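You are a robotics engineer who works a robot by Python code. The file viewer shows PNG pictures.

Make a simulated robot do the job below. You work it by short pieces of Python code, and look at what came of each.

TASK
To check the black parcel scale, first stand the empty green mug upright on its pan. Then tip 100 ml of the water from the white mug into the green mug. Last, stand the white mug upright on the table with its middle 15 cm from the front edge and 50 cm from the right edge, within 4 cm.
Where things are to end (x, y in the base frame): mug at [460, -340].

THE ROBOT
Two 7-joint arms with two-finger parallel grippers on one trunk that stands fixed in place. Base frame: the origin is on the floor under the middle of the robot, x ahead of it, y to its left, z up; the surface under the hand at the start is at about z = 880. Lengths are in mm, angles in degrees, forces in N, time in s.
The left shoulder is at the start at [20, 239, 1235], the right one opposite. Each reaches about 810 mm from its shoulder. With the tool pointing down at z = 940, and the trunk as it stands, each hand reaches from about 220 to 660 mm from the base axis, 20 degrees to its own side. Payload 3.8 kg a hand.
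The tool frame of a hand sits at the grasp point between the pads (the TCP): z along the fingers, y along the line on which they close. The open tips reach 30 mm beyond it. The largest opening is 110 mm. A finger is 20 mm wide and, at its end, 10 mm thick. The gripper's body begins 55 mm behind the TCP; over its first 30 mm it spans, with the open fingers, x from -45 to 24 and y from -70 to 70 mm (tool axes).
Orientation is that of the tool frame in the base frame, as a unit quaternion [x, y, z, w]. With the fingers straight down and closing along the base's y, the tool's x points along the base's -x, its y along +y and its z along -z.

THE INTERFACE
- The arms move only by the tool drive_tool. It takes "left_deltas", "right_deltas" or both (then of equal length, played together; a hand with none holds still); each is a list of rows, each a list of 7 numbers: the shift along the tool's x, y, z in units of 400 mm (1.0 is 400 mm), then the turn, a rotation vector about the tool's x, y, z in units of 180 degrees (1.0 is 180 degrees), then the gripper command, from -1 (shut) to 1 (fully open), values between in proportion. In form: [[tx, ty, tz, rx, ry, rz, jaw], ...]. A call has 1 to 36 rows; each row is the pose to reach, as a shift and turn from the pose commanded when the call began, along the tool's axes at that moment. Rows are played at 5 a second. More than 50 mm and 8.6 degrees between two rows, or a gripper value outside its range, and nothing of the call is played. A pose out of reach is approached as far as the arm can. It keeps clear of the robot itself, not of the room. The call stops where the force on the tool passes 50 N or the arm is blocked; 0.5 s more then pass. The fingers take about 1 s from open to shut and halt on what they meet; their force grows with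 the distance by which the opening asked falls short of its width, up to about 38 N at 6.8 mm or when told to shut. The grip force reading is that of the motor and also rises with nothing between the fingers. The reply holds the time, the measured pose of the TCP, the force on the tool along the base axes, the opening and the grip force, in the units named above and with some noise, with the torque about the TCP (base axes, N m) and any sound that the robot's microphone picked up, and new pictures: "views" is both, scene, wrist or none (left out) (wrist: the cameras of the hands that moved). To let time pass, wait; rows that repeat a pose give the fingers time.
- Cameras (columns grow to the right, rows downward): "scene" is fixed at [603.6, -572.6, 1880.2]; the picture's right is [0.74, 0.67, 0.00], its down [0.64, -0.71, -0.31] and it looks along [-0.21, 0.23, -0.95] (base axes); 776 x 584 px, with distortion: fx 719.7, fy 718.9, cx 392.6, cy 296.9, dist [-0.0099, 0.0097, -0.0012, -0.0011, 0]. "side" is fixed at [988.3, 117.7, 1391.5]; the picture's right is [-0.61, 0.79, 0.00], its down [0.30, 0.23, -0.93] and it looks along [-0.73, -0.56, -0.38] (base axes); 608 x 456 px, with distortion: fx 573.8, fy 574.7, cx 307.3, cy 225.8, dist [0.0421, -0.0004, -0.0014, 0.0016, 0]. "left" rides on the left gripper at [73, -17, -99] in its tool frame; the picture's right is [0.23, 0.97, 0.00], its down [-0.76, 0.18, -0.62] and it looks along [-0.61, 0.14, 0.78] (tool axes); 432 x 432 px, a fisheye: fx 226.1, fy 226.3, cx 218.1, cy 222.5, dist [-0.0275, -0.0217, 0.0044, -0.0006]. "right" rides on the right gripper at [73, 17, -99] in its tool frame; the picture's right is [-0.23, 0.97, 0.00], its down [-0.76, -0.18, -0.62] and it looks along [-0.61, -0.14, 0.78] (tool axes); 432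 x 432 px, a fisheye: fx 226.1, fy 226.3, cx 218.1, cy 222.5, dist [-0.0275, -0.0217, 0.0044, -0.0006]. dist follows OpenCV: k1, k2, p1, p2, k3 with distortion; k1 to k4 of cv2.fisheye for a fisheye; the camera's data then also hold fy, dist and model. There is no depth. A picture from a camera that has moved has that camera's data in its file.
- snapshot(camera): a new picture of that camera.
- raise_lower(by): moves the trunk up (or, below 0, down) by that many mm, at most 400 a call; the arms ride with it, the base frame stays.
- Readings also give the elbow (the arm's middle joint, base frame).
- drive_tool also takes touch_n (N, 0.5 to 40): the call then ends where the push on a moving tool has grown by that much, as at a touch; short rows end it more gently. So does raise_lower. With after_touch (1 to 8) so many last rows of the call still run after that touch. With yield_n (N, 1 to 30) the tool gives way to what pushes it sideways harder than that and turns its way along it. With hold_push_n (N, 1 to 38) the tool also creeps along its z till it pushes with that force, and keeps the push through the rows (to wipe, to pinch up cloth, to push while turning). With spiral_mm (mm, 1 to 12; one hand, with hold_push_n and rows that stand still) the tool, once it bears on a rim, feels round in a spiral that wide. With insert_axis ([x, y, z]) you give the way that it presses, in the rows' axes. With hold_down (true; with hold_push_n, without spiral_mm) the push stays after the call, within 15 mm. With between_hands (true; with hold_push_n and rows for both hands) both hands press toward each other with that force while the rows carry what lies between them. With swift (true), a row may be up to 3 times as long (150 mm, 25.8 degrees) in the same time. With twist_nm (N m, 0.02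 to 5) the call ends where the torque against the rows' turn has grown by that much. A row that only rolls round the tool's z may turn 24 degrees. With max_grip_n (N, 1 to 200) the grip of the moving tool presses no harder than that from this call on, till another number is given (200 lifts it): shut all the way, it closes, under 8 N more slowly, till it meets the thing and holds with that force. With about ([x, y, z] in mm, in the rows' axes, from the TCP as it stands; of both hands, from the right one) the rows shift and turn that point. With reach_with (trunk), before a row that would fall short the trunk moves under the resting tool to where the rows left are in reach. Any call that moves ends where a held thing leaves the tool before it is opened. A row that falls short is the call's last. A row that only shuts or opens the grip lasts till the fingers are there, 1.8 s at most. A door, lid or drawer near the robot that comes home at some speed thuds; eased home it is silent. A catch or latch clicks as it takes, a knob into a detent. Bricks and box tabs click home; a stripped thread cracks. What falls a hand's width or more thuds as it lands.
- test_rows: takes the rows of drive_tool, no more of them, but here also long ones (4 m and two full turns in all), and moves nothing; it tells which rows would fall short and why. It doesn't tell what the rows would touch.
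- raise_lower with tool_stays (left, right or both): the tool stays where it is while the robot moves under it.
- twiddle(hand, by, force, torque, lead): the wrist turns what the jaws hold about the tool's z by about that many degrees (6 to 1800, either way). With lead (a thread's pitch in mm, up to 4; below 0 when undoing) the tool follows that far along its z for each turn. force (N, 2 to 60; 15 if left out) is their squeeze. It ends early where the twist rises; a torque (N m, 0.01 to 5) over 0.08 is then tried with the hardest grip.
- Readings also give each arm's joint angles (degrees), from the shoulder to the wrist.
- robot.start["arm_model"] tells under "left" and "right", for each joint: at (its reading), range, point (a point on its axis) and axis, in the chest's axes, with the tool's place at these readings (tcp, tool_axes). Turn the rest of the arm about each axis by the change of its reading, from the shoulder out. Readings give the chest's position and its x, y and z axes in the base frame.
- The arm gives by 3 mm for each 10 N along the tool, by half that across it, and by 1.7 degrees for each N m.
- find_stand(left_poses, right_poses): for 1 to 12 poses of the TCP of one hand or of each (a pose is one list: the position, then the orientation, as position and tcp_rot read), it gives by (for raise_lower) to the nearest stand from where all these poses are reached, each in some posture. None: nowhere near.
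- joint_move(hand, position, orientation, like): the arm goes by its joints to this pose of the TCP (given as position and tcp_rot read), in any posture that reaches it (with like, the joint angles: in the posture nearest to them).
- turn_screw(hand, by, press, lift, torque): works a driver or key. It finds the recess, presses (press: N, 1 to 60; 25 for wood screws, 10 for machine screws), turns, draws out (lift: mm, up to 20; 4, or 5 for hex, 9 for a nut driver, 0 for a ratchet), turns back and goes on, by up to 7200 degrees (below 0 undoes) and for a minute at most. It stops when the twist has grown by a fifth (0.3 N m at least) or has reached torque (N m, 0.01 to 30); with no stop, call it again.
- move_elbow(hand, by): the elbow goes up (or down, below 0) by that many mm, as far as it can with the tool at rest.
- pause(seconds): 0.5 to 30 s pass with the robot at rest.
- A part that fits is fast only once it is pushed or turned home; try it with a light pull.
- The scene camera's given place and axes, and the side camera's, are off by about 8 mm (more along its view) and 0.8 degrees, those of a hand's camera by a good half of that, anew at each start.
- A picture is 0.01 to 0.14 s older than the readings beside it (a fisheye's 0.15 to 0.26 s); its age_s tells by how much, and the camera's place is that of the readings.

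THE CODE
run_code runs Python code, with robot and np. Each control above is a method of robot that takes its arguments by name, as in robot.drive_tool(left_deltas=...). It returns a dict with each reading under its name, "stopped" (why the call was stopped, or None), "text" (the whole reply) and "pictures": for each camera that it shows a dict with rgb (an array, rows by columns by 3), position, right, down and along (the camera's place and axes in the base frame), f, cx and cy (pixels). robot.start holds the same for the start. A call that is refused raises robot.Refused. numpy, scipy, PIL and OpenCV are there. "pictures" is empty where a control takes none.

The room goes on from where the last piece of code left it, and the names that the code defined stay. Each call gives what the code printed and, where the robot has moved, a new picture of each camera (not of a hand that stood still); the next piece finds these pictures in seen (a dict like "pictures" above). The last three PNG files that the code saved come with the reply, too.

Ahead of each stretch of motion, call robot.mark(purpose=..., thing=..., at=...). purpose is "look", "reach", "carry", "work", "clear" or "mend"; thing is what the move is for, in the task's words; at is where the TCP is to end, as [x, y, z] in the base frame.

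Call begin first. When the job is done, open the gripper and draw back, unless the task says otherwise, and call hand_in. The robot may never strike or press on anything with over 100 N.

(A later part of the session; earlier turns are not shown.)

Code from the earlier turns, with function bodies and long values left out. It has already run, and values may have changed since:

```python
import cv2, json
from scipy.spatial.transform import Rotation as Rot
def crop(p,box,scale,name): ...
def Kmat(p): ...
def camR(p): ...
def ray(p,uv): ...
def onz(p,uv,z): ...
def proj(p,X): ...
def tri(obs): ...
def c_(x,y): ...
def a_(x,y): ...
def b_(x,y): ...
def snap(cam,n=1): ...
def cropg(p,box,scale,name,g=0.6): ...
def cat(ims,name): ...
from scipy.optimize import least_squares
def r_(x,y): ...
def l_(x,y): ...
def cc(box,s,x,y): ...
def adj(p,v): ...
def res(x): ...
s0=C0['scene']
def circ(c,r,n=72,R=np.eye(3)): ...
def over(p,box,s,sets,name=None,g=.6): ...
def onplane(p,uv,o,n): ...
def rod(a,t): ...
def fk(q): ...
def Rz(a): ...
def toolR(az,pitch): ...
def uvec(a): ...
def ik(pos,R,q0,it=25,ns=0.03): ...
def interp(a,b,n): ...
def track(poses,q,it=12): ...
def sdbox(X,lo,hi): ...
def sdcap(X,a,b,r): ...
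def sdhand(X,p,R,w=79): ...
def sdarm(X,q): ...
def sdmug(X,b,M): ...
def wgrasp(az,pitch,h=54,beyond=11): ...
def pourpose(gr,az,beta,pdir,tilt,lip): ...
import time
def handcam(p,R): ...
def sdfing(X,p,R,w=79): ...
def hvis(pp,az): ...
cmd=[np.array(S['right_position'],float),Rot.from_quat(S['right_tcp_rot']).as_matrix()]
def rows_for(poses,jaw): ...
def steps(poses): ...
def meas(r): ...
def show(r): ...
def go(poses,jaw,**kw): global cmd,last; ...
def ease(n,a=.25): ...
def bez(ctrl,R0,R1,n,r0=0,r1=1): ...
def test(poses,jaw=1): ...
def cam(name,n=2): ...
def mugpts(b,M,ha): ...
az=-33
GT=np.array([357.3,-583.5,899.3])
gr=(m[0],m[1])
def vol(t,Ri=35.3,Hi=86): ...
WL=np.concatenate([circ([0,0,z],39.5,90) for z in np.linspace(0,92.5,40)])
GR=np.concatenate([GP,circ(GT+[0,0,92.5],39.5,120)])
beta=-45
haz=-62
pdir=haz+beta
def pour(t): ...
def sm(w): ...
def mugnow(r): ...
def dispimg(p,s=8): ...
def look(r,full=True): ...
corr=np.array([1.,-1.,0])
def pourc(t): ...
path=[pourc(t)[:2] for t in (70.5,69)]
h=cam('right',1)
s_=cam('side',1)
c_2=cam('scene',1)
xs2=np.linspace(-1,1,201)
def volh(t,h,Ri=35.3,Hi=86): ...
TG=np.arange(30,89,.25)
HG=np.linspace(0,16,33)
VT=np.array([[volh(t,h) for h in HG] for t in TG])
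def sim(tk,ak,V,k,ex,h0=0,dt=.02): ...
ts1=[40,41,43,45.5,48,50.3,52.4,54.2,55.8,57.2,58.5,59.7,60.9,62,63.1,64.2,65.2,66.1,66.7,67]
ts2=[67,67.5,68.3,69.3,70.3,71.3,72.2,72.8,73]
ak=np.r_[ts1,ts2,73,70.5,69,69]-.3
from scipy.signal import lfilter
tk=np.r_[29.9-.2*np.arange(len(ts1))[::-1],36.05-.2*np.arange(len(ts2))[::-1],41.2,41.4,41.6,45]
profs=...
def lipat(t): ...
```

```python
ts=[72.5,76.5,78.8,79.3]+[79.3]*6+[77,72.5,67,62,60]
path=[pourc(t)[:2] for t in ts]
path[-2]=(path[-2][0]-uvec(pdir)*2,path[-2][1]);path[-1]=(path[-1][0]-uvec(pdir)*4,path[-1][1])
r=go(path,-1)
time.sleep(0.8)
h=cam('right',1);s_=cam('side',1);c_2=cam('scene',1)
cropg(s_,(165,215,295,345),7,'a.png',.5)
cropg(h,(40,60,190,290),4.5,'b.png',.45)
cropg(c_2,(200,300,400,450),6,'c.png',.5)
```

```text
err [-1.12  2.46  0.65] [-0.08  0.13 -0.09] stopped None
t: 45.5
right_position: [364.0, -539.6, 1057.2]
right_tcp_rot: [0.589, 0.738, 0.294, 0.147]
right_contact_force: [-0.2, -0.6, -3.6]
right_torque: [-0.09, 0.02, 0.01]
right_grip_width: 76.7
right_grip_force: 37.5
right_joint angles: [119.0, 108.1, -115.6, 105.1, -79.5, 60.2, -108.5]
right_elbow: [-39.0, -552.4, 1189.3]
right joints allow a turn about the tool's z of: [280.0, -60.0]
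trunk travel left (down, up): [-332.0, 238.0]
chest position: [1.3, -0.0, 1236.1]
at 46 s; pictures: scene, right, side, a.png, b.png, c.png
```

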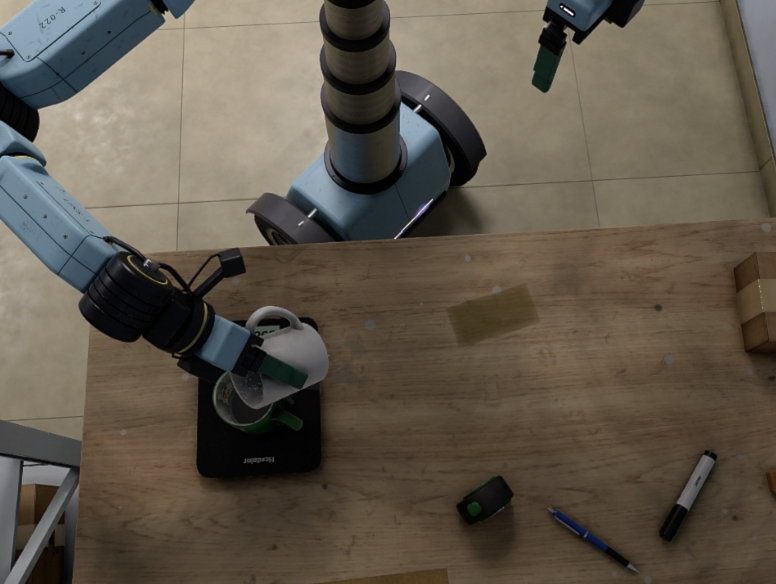

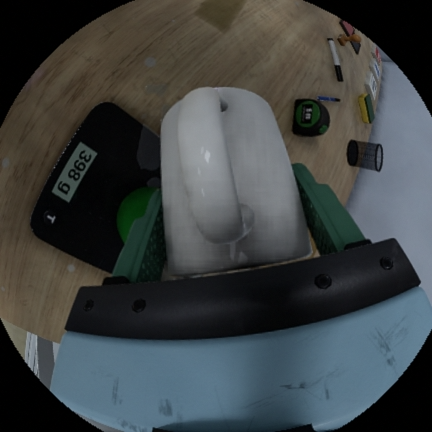

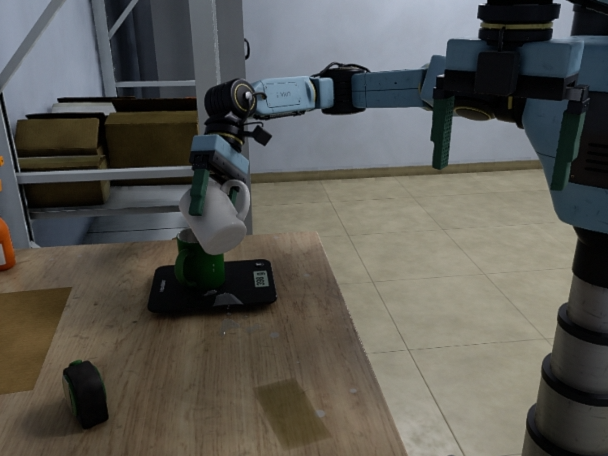

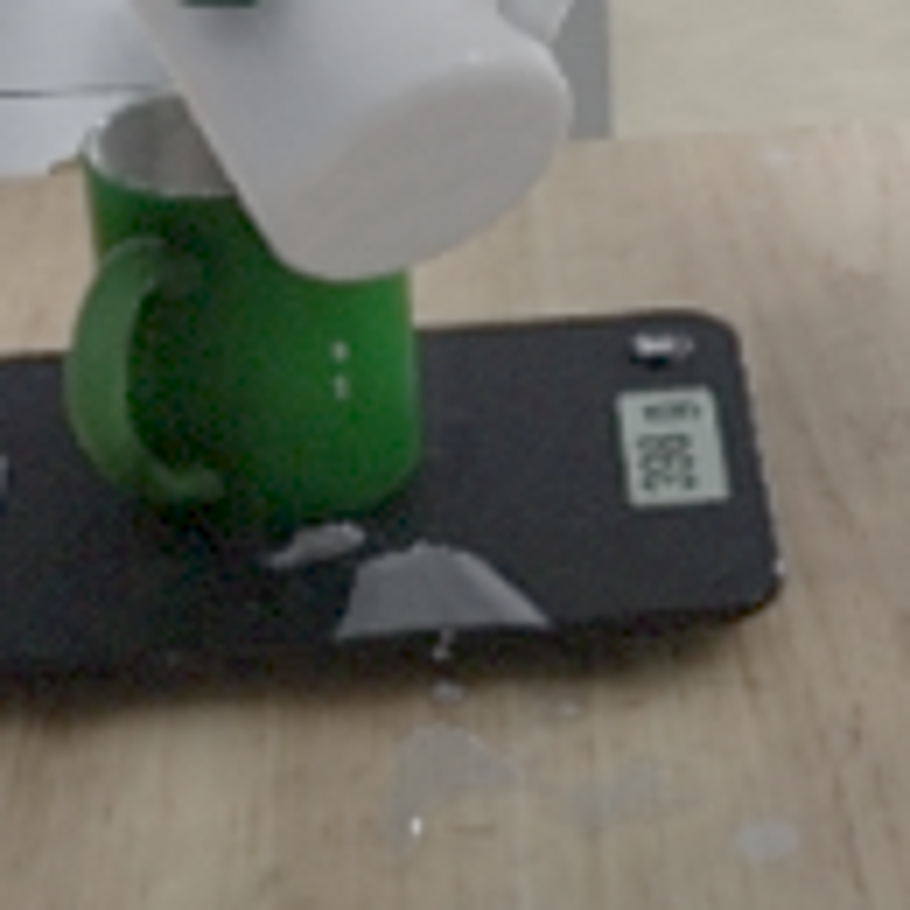

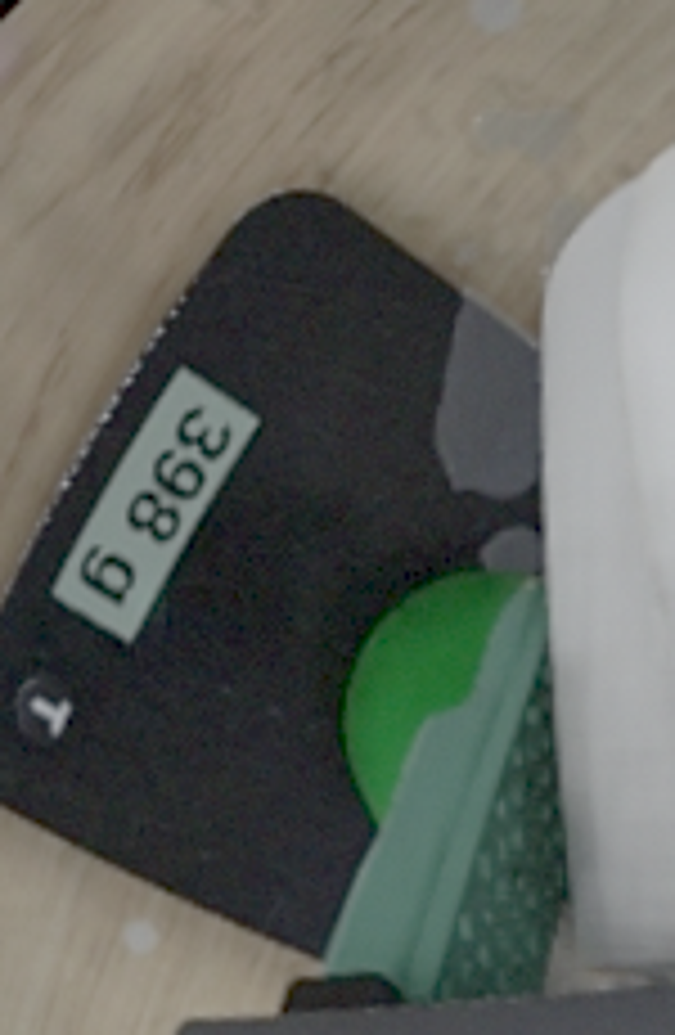

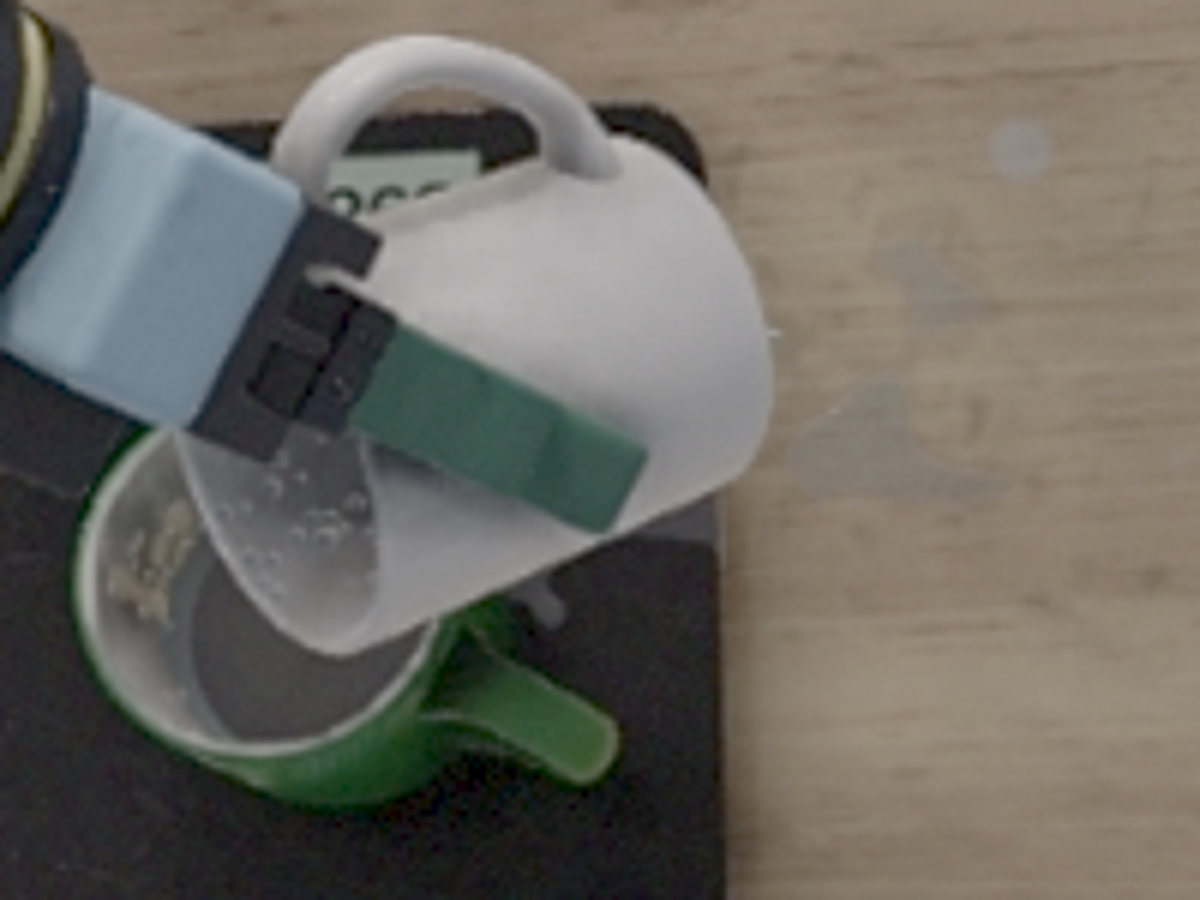

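```python
dispimg(cam('right',1)).save('a.png')
p3=[69,72.5,76.5,78.8,79.3]+[79.3]*6+[77,72.5,67,62,60]
profs={'80x4':[66,73,78,80]+[80]*3+[77,72,66],'80x5':[66,73,78,80]+[80]*4+[77,72,66],'80.5x4':[66,73,78,80.5]+[80.5]*3+[77,72,66],'81x3':[66,73,78,81]+[81]*2+[77,72,66]}
for ex,k in [(2,.4),(2,.56),(2,.8),(2,1.2),(1.5,.56),(1.5,1)]:
    Vn=138-sim(tk,ak,138,k,ex)[1][-1]
    d3=sim(.2*np.arange(len(p3)),np.array(p3)-.3,Vn,k,ex)[1][-1]
    print(ex,k,round(Vn,1),round(d3,1),{n:float(round(sim(.2*np.arange(len(p)),np.array(p)-.3,Vn-d3,k,ex)[1][-1],1)) for n,p in profs.items()})
def area(p,box,s,poly,z):
    X=onz(p,[cc(box,s,*q) for q in poly],z);return cv2.contourArea(X[:,:2].astype(np.float32))
print(area(s_,(165,215),7,[(338,636),(358,570),(425,543),(470,552),(548,627)],899),area(s_,(165,215),7,[(272,563),(305,530),(355,522),(365,538),(330,558)],899))
print(area(c_2,(200,300),6,[(795,445),(880,378),(905,385),(920,455),(1000,480),(960,502),(810,490)],880),area(c_2,(200,300),6,[(878,245),(915,235),(985,300),(960,325),(915,315)],880))
```

```text
2 0.4 56.7 17.2 {'80x4': 4.3, '80x5': 5.1, '80.5x4': 5.0, '81x3': 4.7}
2 0.56 54.6 18.1 {'80x4': 3.9, '80x5': 4.6, '80.5x4': 4.7, '81x3': 4.5}
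2 0.8 53.0 19.1 {'80x4': 3.5, '80x5': 4.1, '80.5x4': 4.4, '81x3': 4.4}
2 1.2 51.7 20.2 {'80x4': 3.0, '80x5': 3.5, '80.5x4': 4.0, '81x3': 4.2}
1.5 0.56 53.9 16.3 {'80x4': 4.5, '80x5': 5.3, '80.5x4': 5.2, '81x3': 4.7}
1.5 1 50.9 18.6 {'80x4': 3.7, '80x5': 4.3, '80.5x4': 4.6, '81x3': 4.4}
1483.693857532926 259.10068038478494
734.0372117762454 294.6137716495432
at 46 s; pictures: a.png
```

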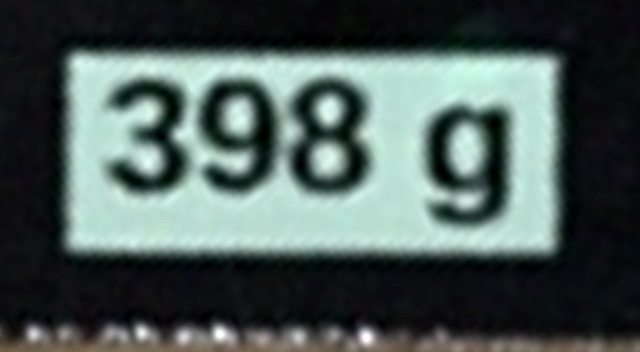

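```python
ts=[62,67,73,78,80]+[80]*3+[77,72,66,61.5,60]
path=[pourc(t)[:2] for t in ts]
path[-2]=(path[-2][0]-uvec(pdir)*2,path[-2][1]);path[-1]=(path[-1][0]-uvec(pdir)*4,path[-1][1])
r=go(path,-1)
time.sleep(0.8)
h=cam('right',1);s_=cam('side',1)
cropg(s_,(165,215,295,345),7,'a.png',.5)
dispimg(h).save('b.png')
```

```text
err [-2.02  1.76 -0.45] [ 0.14 -0.18 -0.15] stopped None
t: 49.4
right_position: [363.1, -540.3, 1056.1]
right_tcp_rot: [0.589, 0.737, 0.297, 0.148]
right_contact_force: [-0.6, -0.3, -2.4]
right_torque: [-0.08, 0.04, -0.02]
right_grip_width: 76.7
right_grip_force: 37.6
right_joint angles: [117.0, 108.0, -114.2, 105.0, -78.5, 59.4, -108.9]
right_elbow: [-42.3, -555.4, 1191.0]
right joints allow a turn about the tool's z of: [280.0, -60.0]
trunk travel left (down, up): [-332.0, 238.0]
chest position: [0.7, -0.2, 1233.8]
at 50 s; pictures: scene, side, a.png, b.png
```

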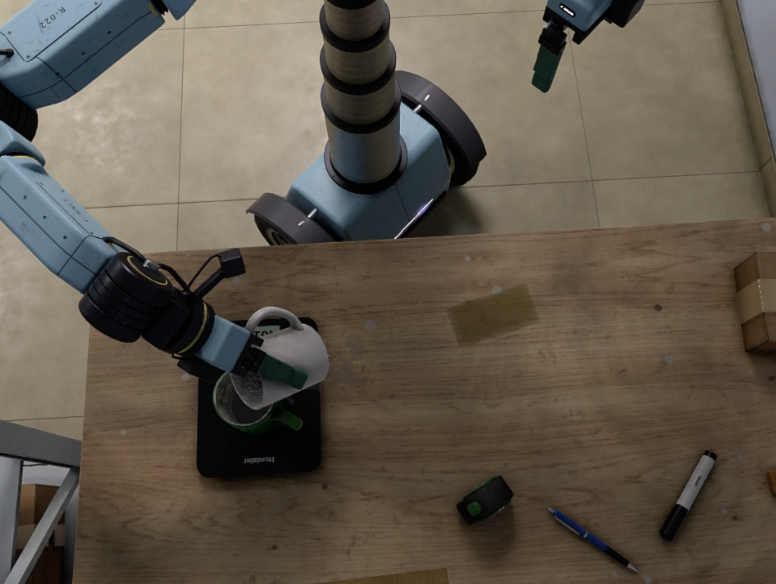

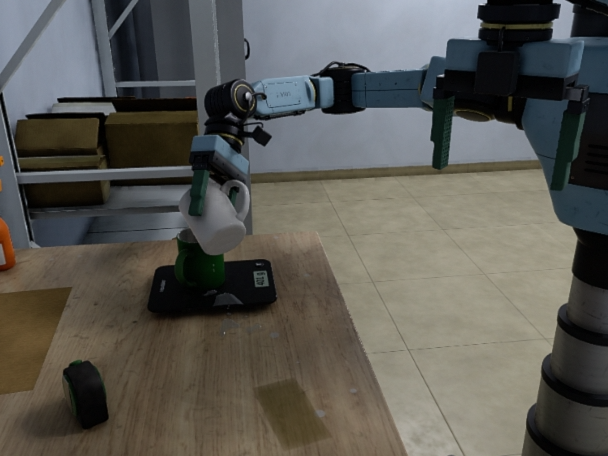

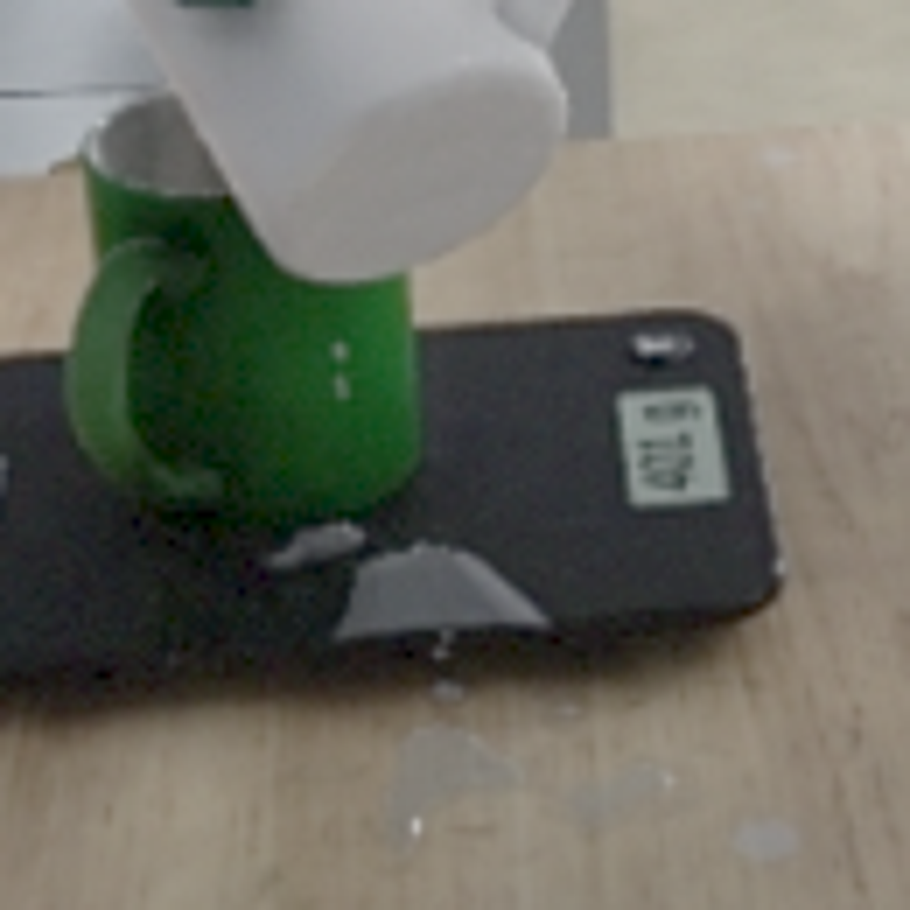

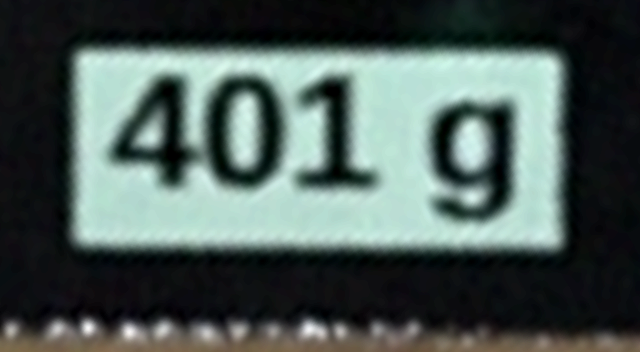

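```python
E_=onz(s0,[(96,256),(775,218),(73,583)],880);e1=(E_[1]-E_[0]);e1/=np.linalg.norm(e1);e2=(E_[2]-E_[0]);e2/=np.linalg.norm(e2)
print('place from edges',E_[0]+500*e1+150*e2)
WT=np.array([462,-338,880.]);hf=-45
La=lipat(60)+corr-uvec(pdir)*4
Lb=WT+uvec(hf+beta)*38.5+[0,0,92.5+9]
n=20
lp=[p[0] for p in bez([La,La-uvec(pdir)*110+[0,0,12],Lb+[0,0,60],Lb],np.eye(3),np.eye(3),n)]
path=[pourpose(gr,az,beta,pdir+(hf-haz)*sm(((i+1)/n-.2)/.7),60*(1-sm(((i+1)/n-.05)/.75)),lp[i]) for i in range(n)]
c1=min(sdmug(GR,*p[2:]).min() for p in path);c2=min(sdhand(GR,*p[:2]).min() for p in path)
print(steps(path),c1,c2,[round((p[2]+WL@p[3].T)[:,2].min()) for p in path])
tr=robot.test_rows(right_deltas=[[float(v) for v in row] for row in rows_for(path,-1)])['text'];print(tr)
assert c1>7 and c2>5 and 'every row' in tr
robot.mark(purpose='carry',thing='white mug',at=(path[-1][0]-[0,0,9]).round().tolist())
r=go(path,-1)
b,M=mugnow(r);print(b,np.degrees(np.arccos(M[2,2])))
r=go([(cmd[0]+[0,0,-d],cmd[1]) for d in (3,5.5,7.5,9,10.5,12,13.5,15)],-1,touch_n=3)
b,M=mugnow(r);print(b,np.degrees(np.arccos(M[2,2])))
over(cam('side'),(180,210,380,400),5,[circ(b,37),circ(b+[0,0,92.5],39.5)],'a.png')
```

```text
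place from edges [ 470.43 -335.58  880.  ]
(np.float64(17.32630447062417), np.float64(6.197300580339136)) 13.28483474813848 6.589425422095476 [983, 983, 981, 978, 973, 968, 963, 958, 953, 949, 945, 941, 937, 933, 927, 919, 909, 899, 891, 889]
every row is in reach
err [-1.21  1.05 -0.3 ] [ 0.   -0.07 -0.18] stopped None
t: 54.1
right_position: [454.9, -331.0, 957.7]
right_tcp_rot: [0.36, 0.864, -0.137, 0.325]
right_contact_force: [-1.0, 0.7, -3.3]
right_torque: [0.02, 0.03, 0.01]
right_grip_width: 76.7
right_grip_force: 37.4
right_joint angles: [96.5, 50.9, -124.0, 117.8, -138.0, 83.7, -55.1]
right_elbow: [243.1, -476.3, 1243.2]
right joints allow a turn about the tool's z of: [260.0, -130.0]
trunk travel left (down, up): [-332.0, 238.0]
chest position: [0.7, -0.2, 1233.7]
[ 460.86 -336.97  888.71] 0.07383624232387827
err [-0.61  0.25  6.1 ] [ 0.   -0.07 -0.18] stopped stopped in row 7 (right hand): the force on the tool changed by as much as was asked; the commanded pose now lies on the row's line, as far along as the tool got
t: 55.9
right_position: [455.5, -331.8, 949.1]
right_tcp_rot: [0.36, 0.864, -0.137, 0.325]
right_contact_force: [0.3, 0.4, -4.0]
right_torque: [-0.02, 0.01, 0.0]
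right_grip_width: 76.7
right_grip_force: 38.0
right_joint angles: [95.3, 50.5, -124.2, 116.9, -138.9, 83.0, -54.5]
right_elbow: [244.2, -471.6, 1235.9]
right joints allow a turn about the tool's z of: [260.0, -130.0]
trunk travel left (down, up): [-331.0, 239.0]
chest position: [0.6, -0.1, 1233.6]
stopped in row 7 (right hand): the force on the tool changed by as much as was asked; the commanded pose now lies on the row's line, as far along as the tool got
[ 461.46 -337.77  880.11] 0.07383624232387827
at 56 s; pictures: scene, right, side, a.png
```

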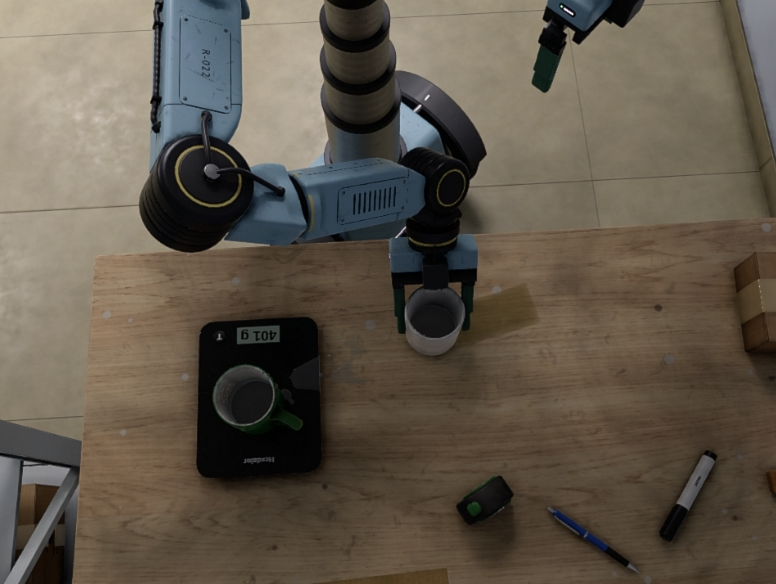

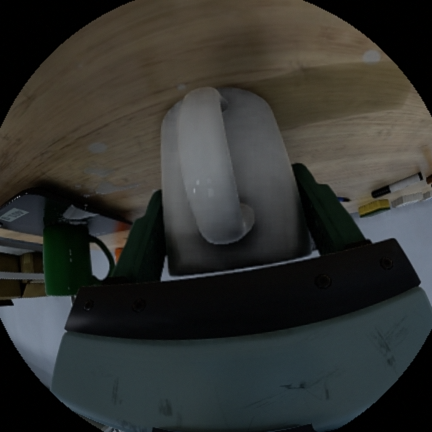

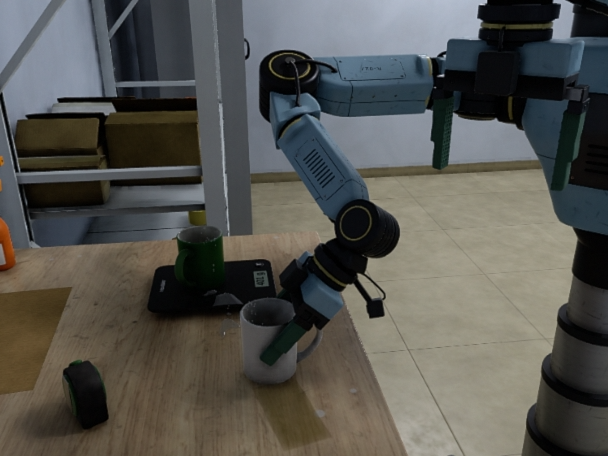

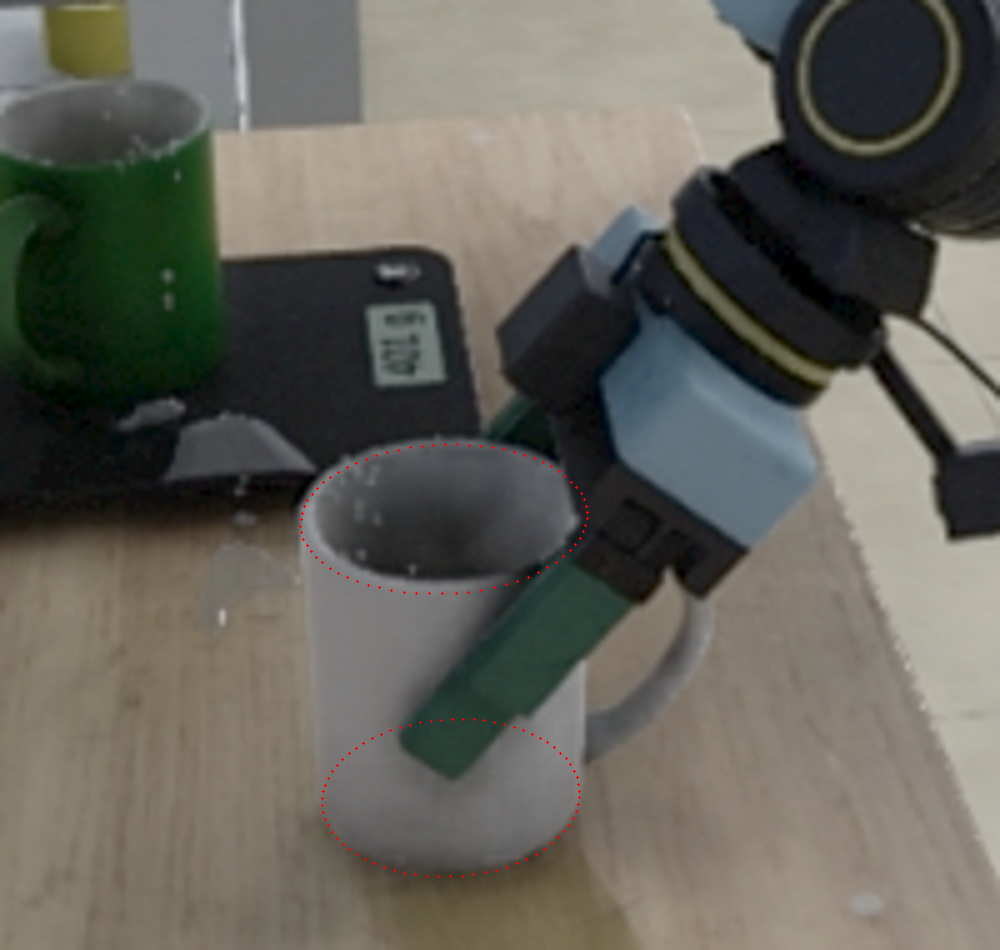

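```python
endp=cmd[0]-cmd[1][:,2]*75+[0,0,55]
robot.mark(purpose='clear',thing='white mug',at=endp.round().tolist())
r=go([(cmd[0],cmd[1])],1)
assert r['right_grip_width']>105
r=go(bez([cmd[0],cmd[0]-cmd[1][:,2]*60,endp],cmd[1],cmd[1],7),1)
c_2=cam('scene',4);s_=cam('side',3);h=cam('right',3)
over(c_2,(190,260,490,490),4,[circ([460,-340,972.5],39.5,36),circ(GT+[0,0,92.5],39.5,36)],'a.png')
cropg(s_,(130,210,350,400),5,'b.png')
cropg(h,(216,60,432,260),5,'c.png')
```

```text
err [0.3 0.  0.2] [0. 0. 0.] stopped None
t: 56.4
right_position: [455.8, -331.8, 949.3]
right_tcp_rot: [0.36, 0.864, -0.137, 0.325]
right_contact_force: [0.2, 0.7, 0.1]
right_mean force: [0.22, 0.36, -1.02]
right_torque: [-0.02, 0.02, -0.01]
right_grip_width: 109.6
right_grip_force: 0.0
right_joint angles: [95.3, 50.5, -124.2, 116.8, -138.9, 83.0, -54.6]
right_elbow: [244.2, -471.6, 1235.9]
right joints allow a turn about the tool's z of: [260.0, -130.0]
trunk travel left (down, up): [-331.0, 239.0]
chest position: [0.6, -0.1, 1233.7]
err [-0.5   1.51  0.05] [0. 0. 0.] stopped None
t: 58.2
right_position: [420.3, -295.0, 1060.5]
right_tcp_rot: [0.36, 0.864, -0.137, 0.325]
right_contact_force: [0.3, -0.6, 0.4]
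right_torque: [-0.03, -0.01, 0.03]
right_grip_width: 109.6
right_grip_force: 0.1
right_joint angles: [106.8, 52.1, -115.7, 130.2, -124.7, 97.0, -56.1]
right_elbow: [235.3, -476.9, 1285.3]
right joints allow a turn about the tool's z of: [240.0, -120.0]
trunk travel left (down, up): [-331.0, 239.0]
chest position: [0.5, -0.0, 1233.7]
at 58 s; pictures: scene, right, side, a.png, b.png, c.png
```

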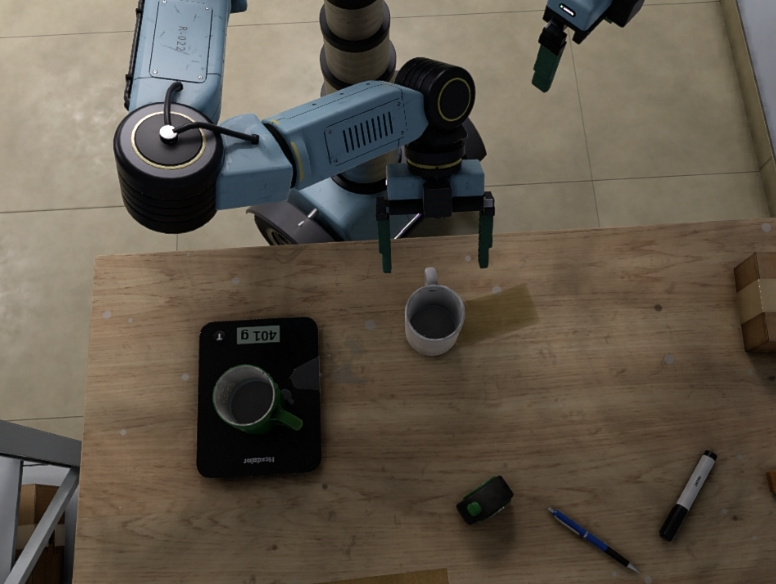

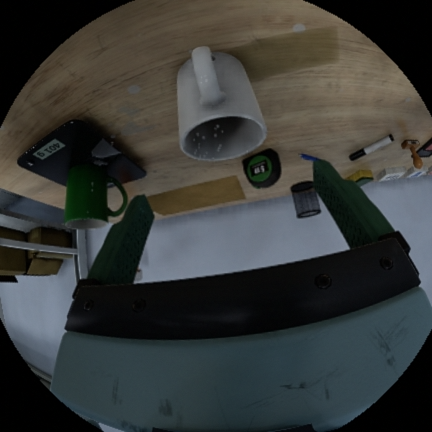

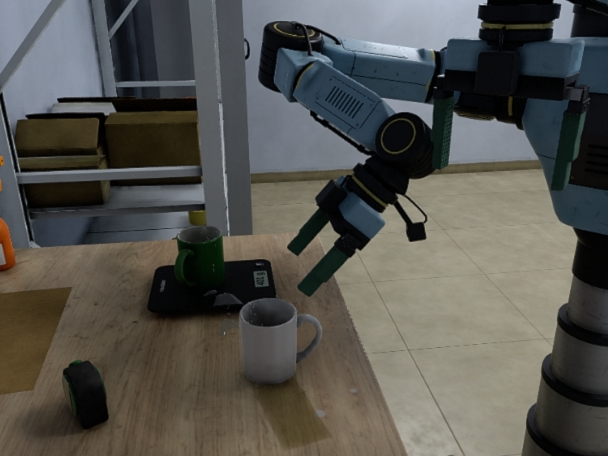

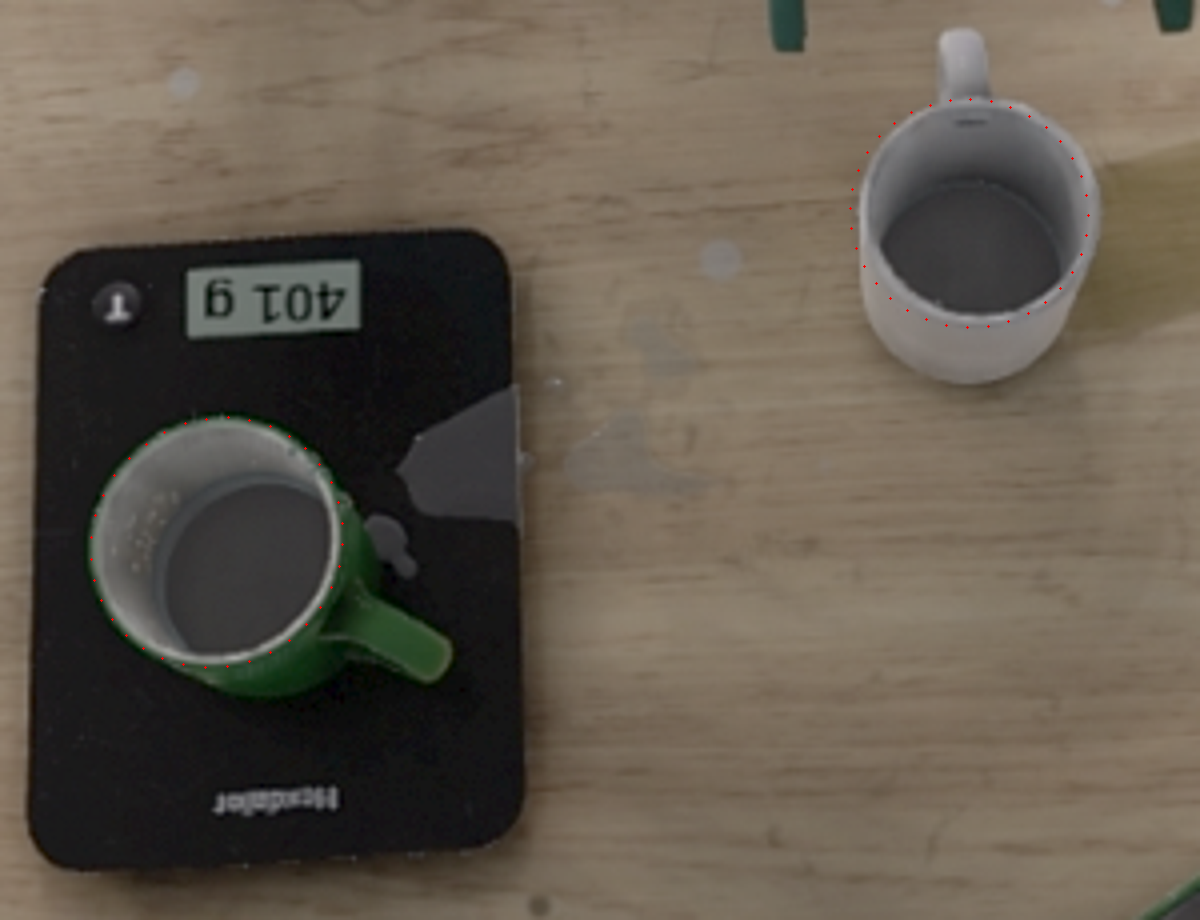

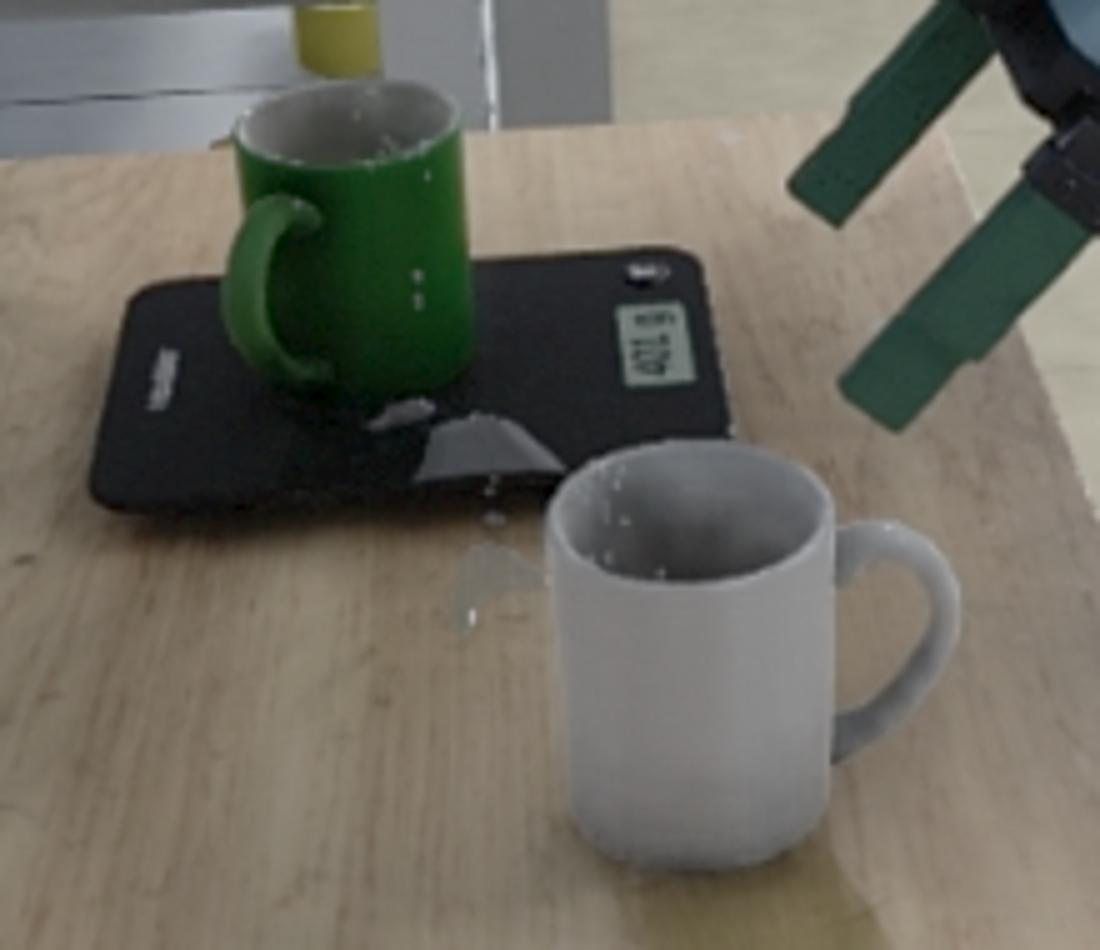

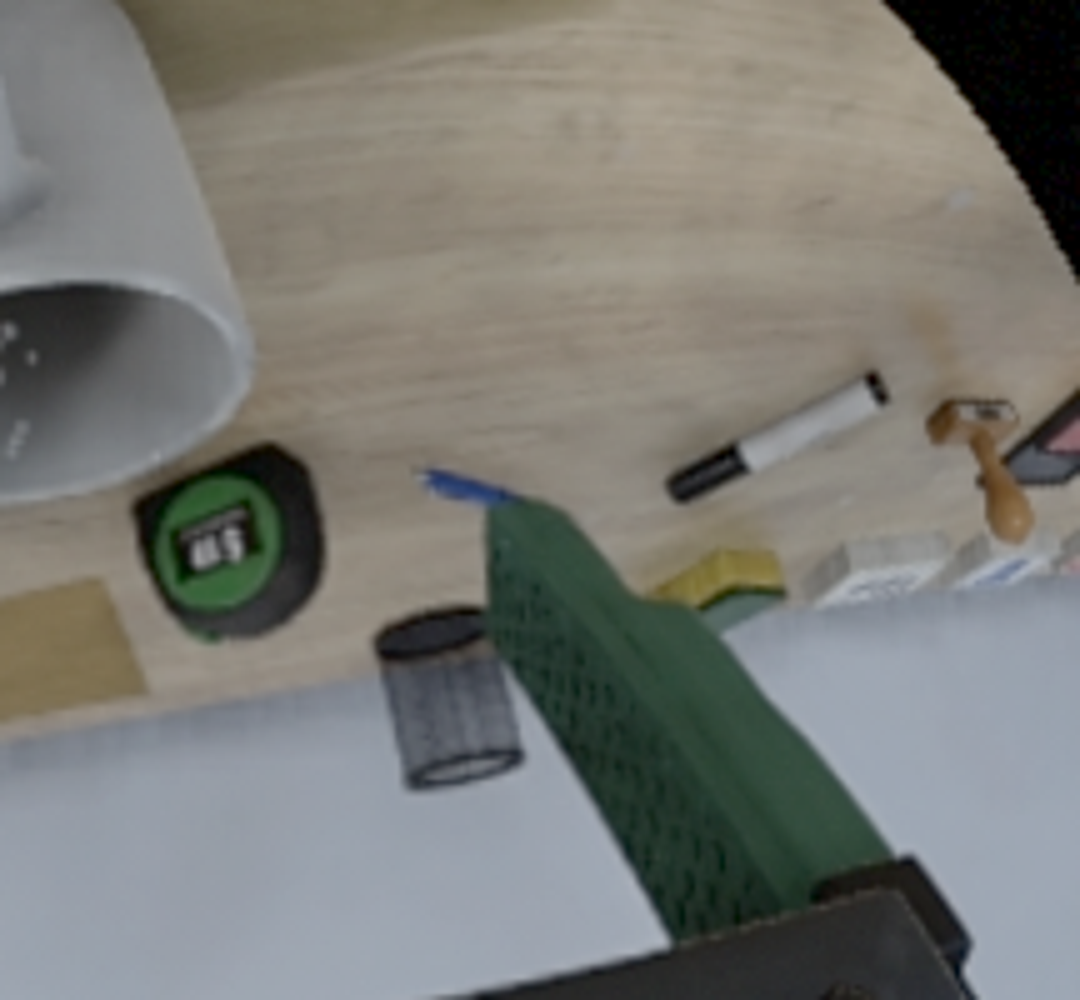

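```python
wc=onz(c_2,cc((190,260),4,980,212),972.5);print('white',wc,'from right',(wc-E_[0])[:2]@np.array([-e2[1],e2[0]]),'from front',(wc-E_[0])[:2]@np.array([e1[1],-e1[0]]))
sp=onz(h,[cc((216,60),5,722,548),cc((216,60),5,775,552),cc((216,60),5,650,597)],880);print('sponge near corners',sp,np.linalg.norm(sp[:,:2]-[20,-239],axis=1))
for pitch in (15,45):
    print(robot.find_stand(right_poses=[[*map(float,sp[0]+[10,0,25]),*map(float,Rot.from_matrix(toolR(-10,pitch)).as_quat())]])['text'])
```

```text
white [ 462.66 -337.59  972.5 ] from right 493.0946019219609 from front 145.91412992516894
sponge near corners [[1036.19 -373.35  880.  ]
 [1090.13 -349.11  880.  ]
 [1079.71 -448.14  880.  ]] [1025.04 1075.78 1080.15]
by: None
by: None
at 58 s; pictures: scene, side
```

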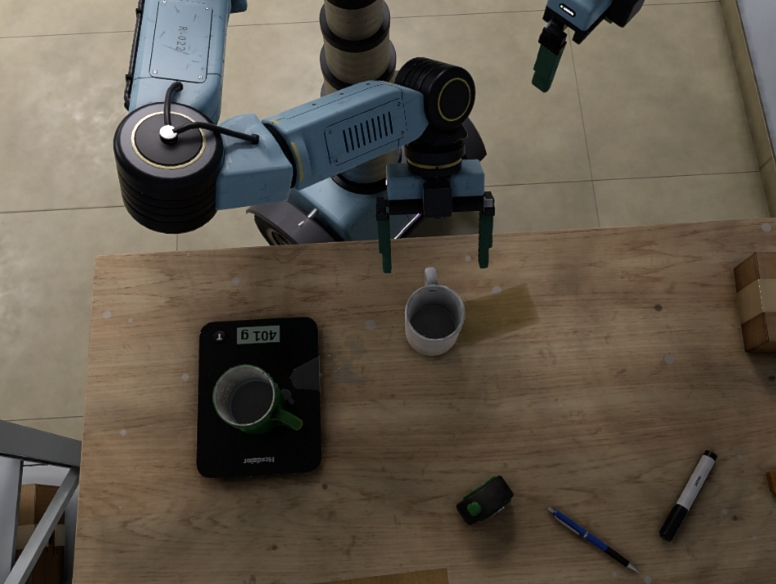

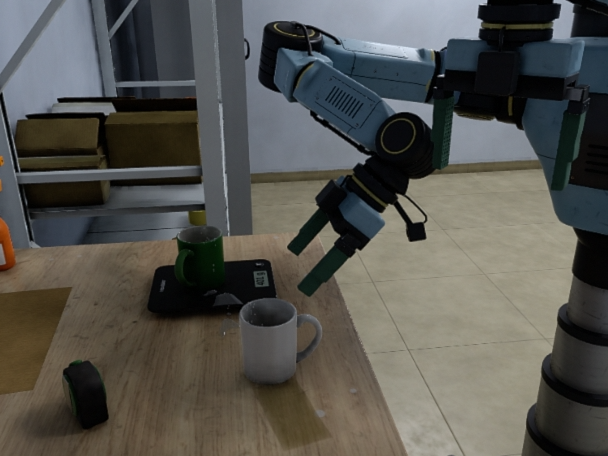

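Request:
hand_in()

```text
Handed in.
```

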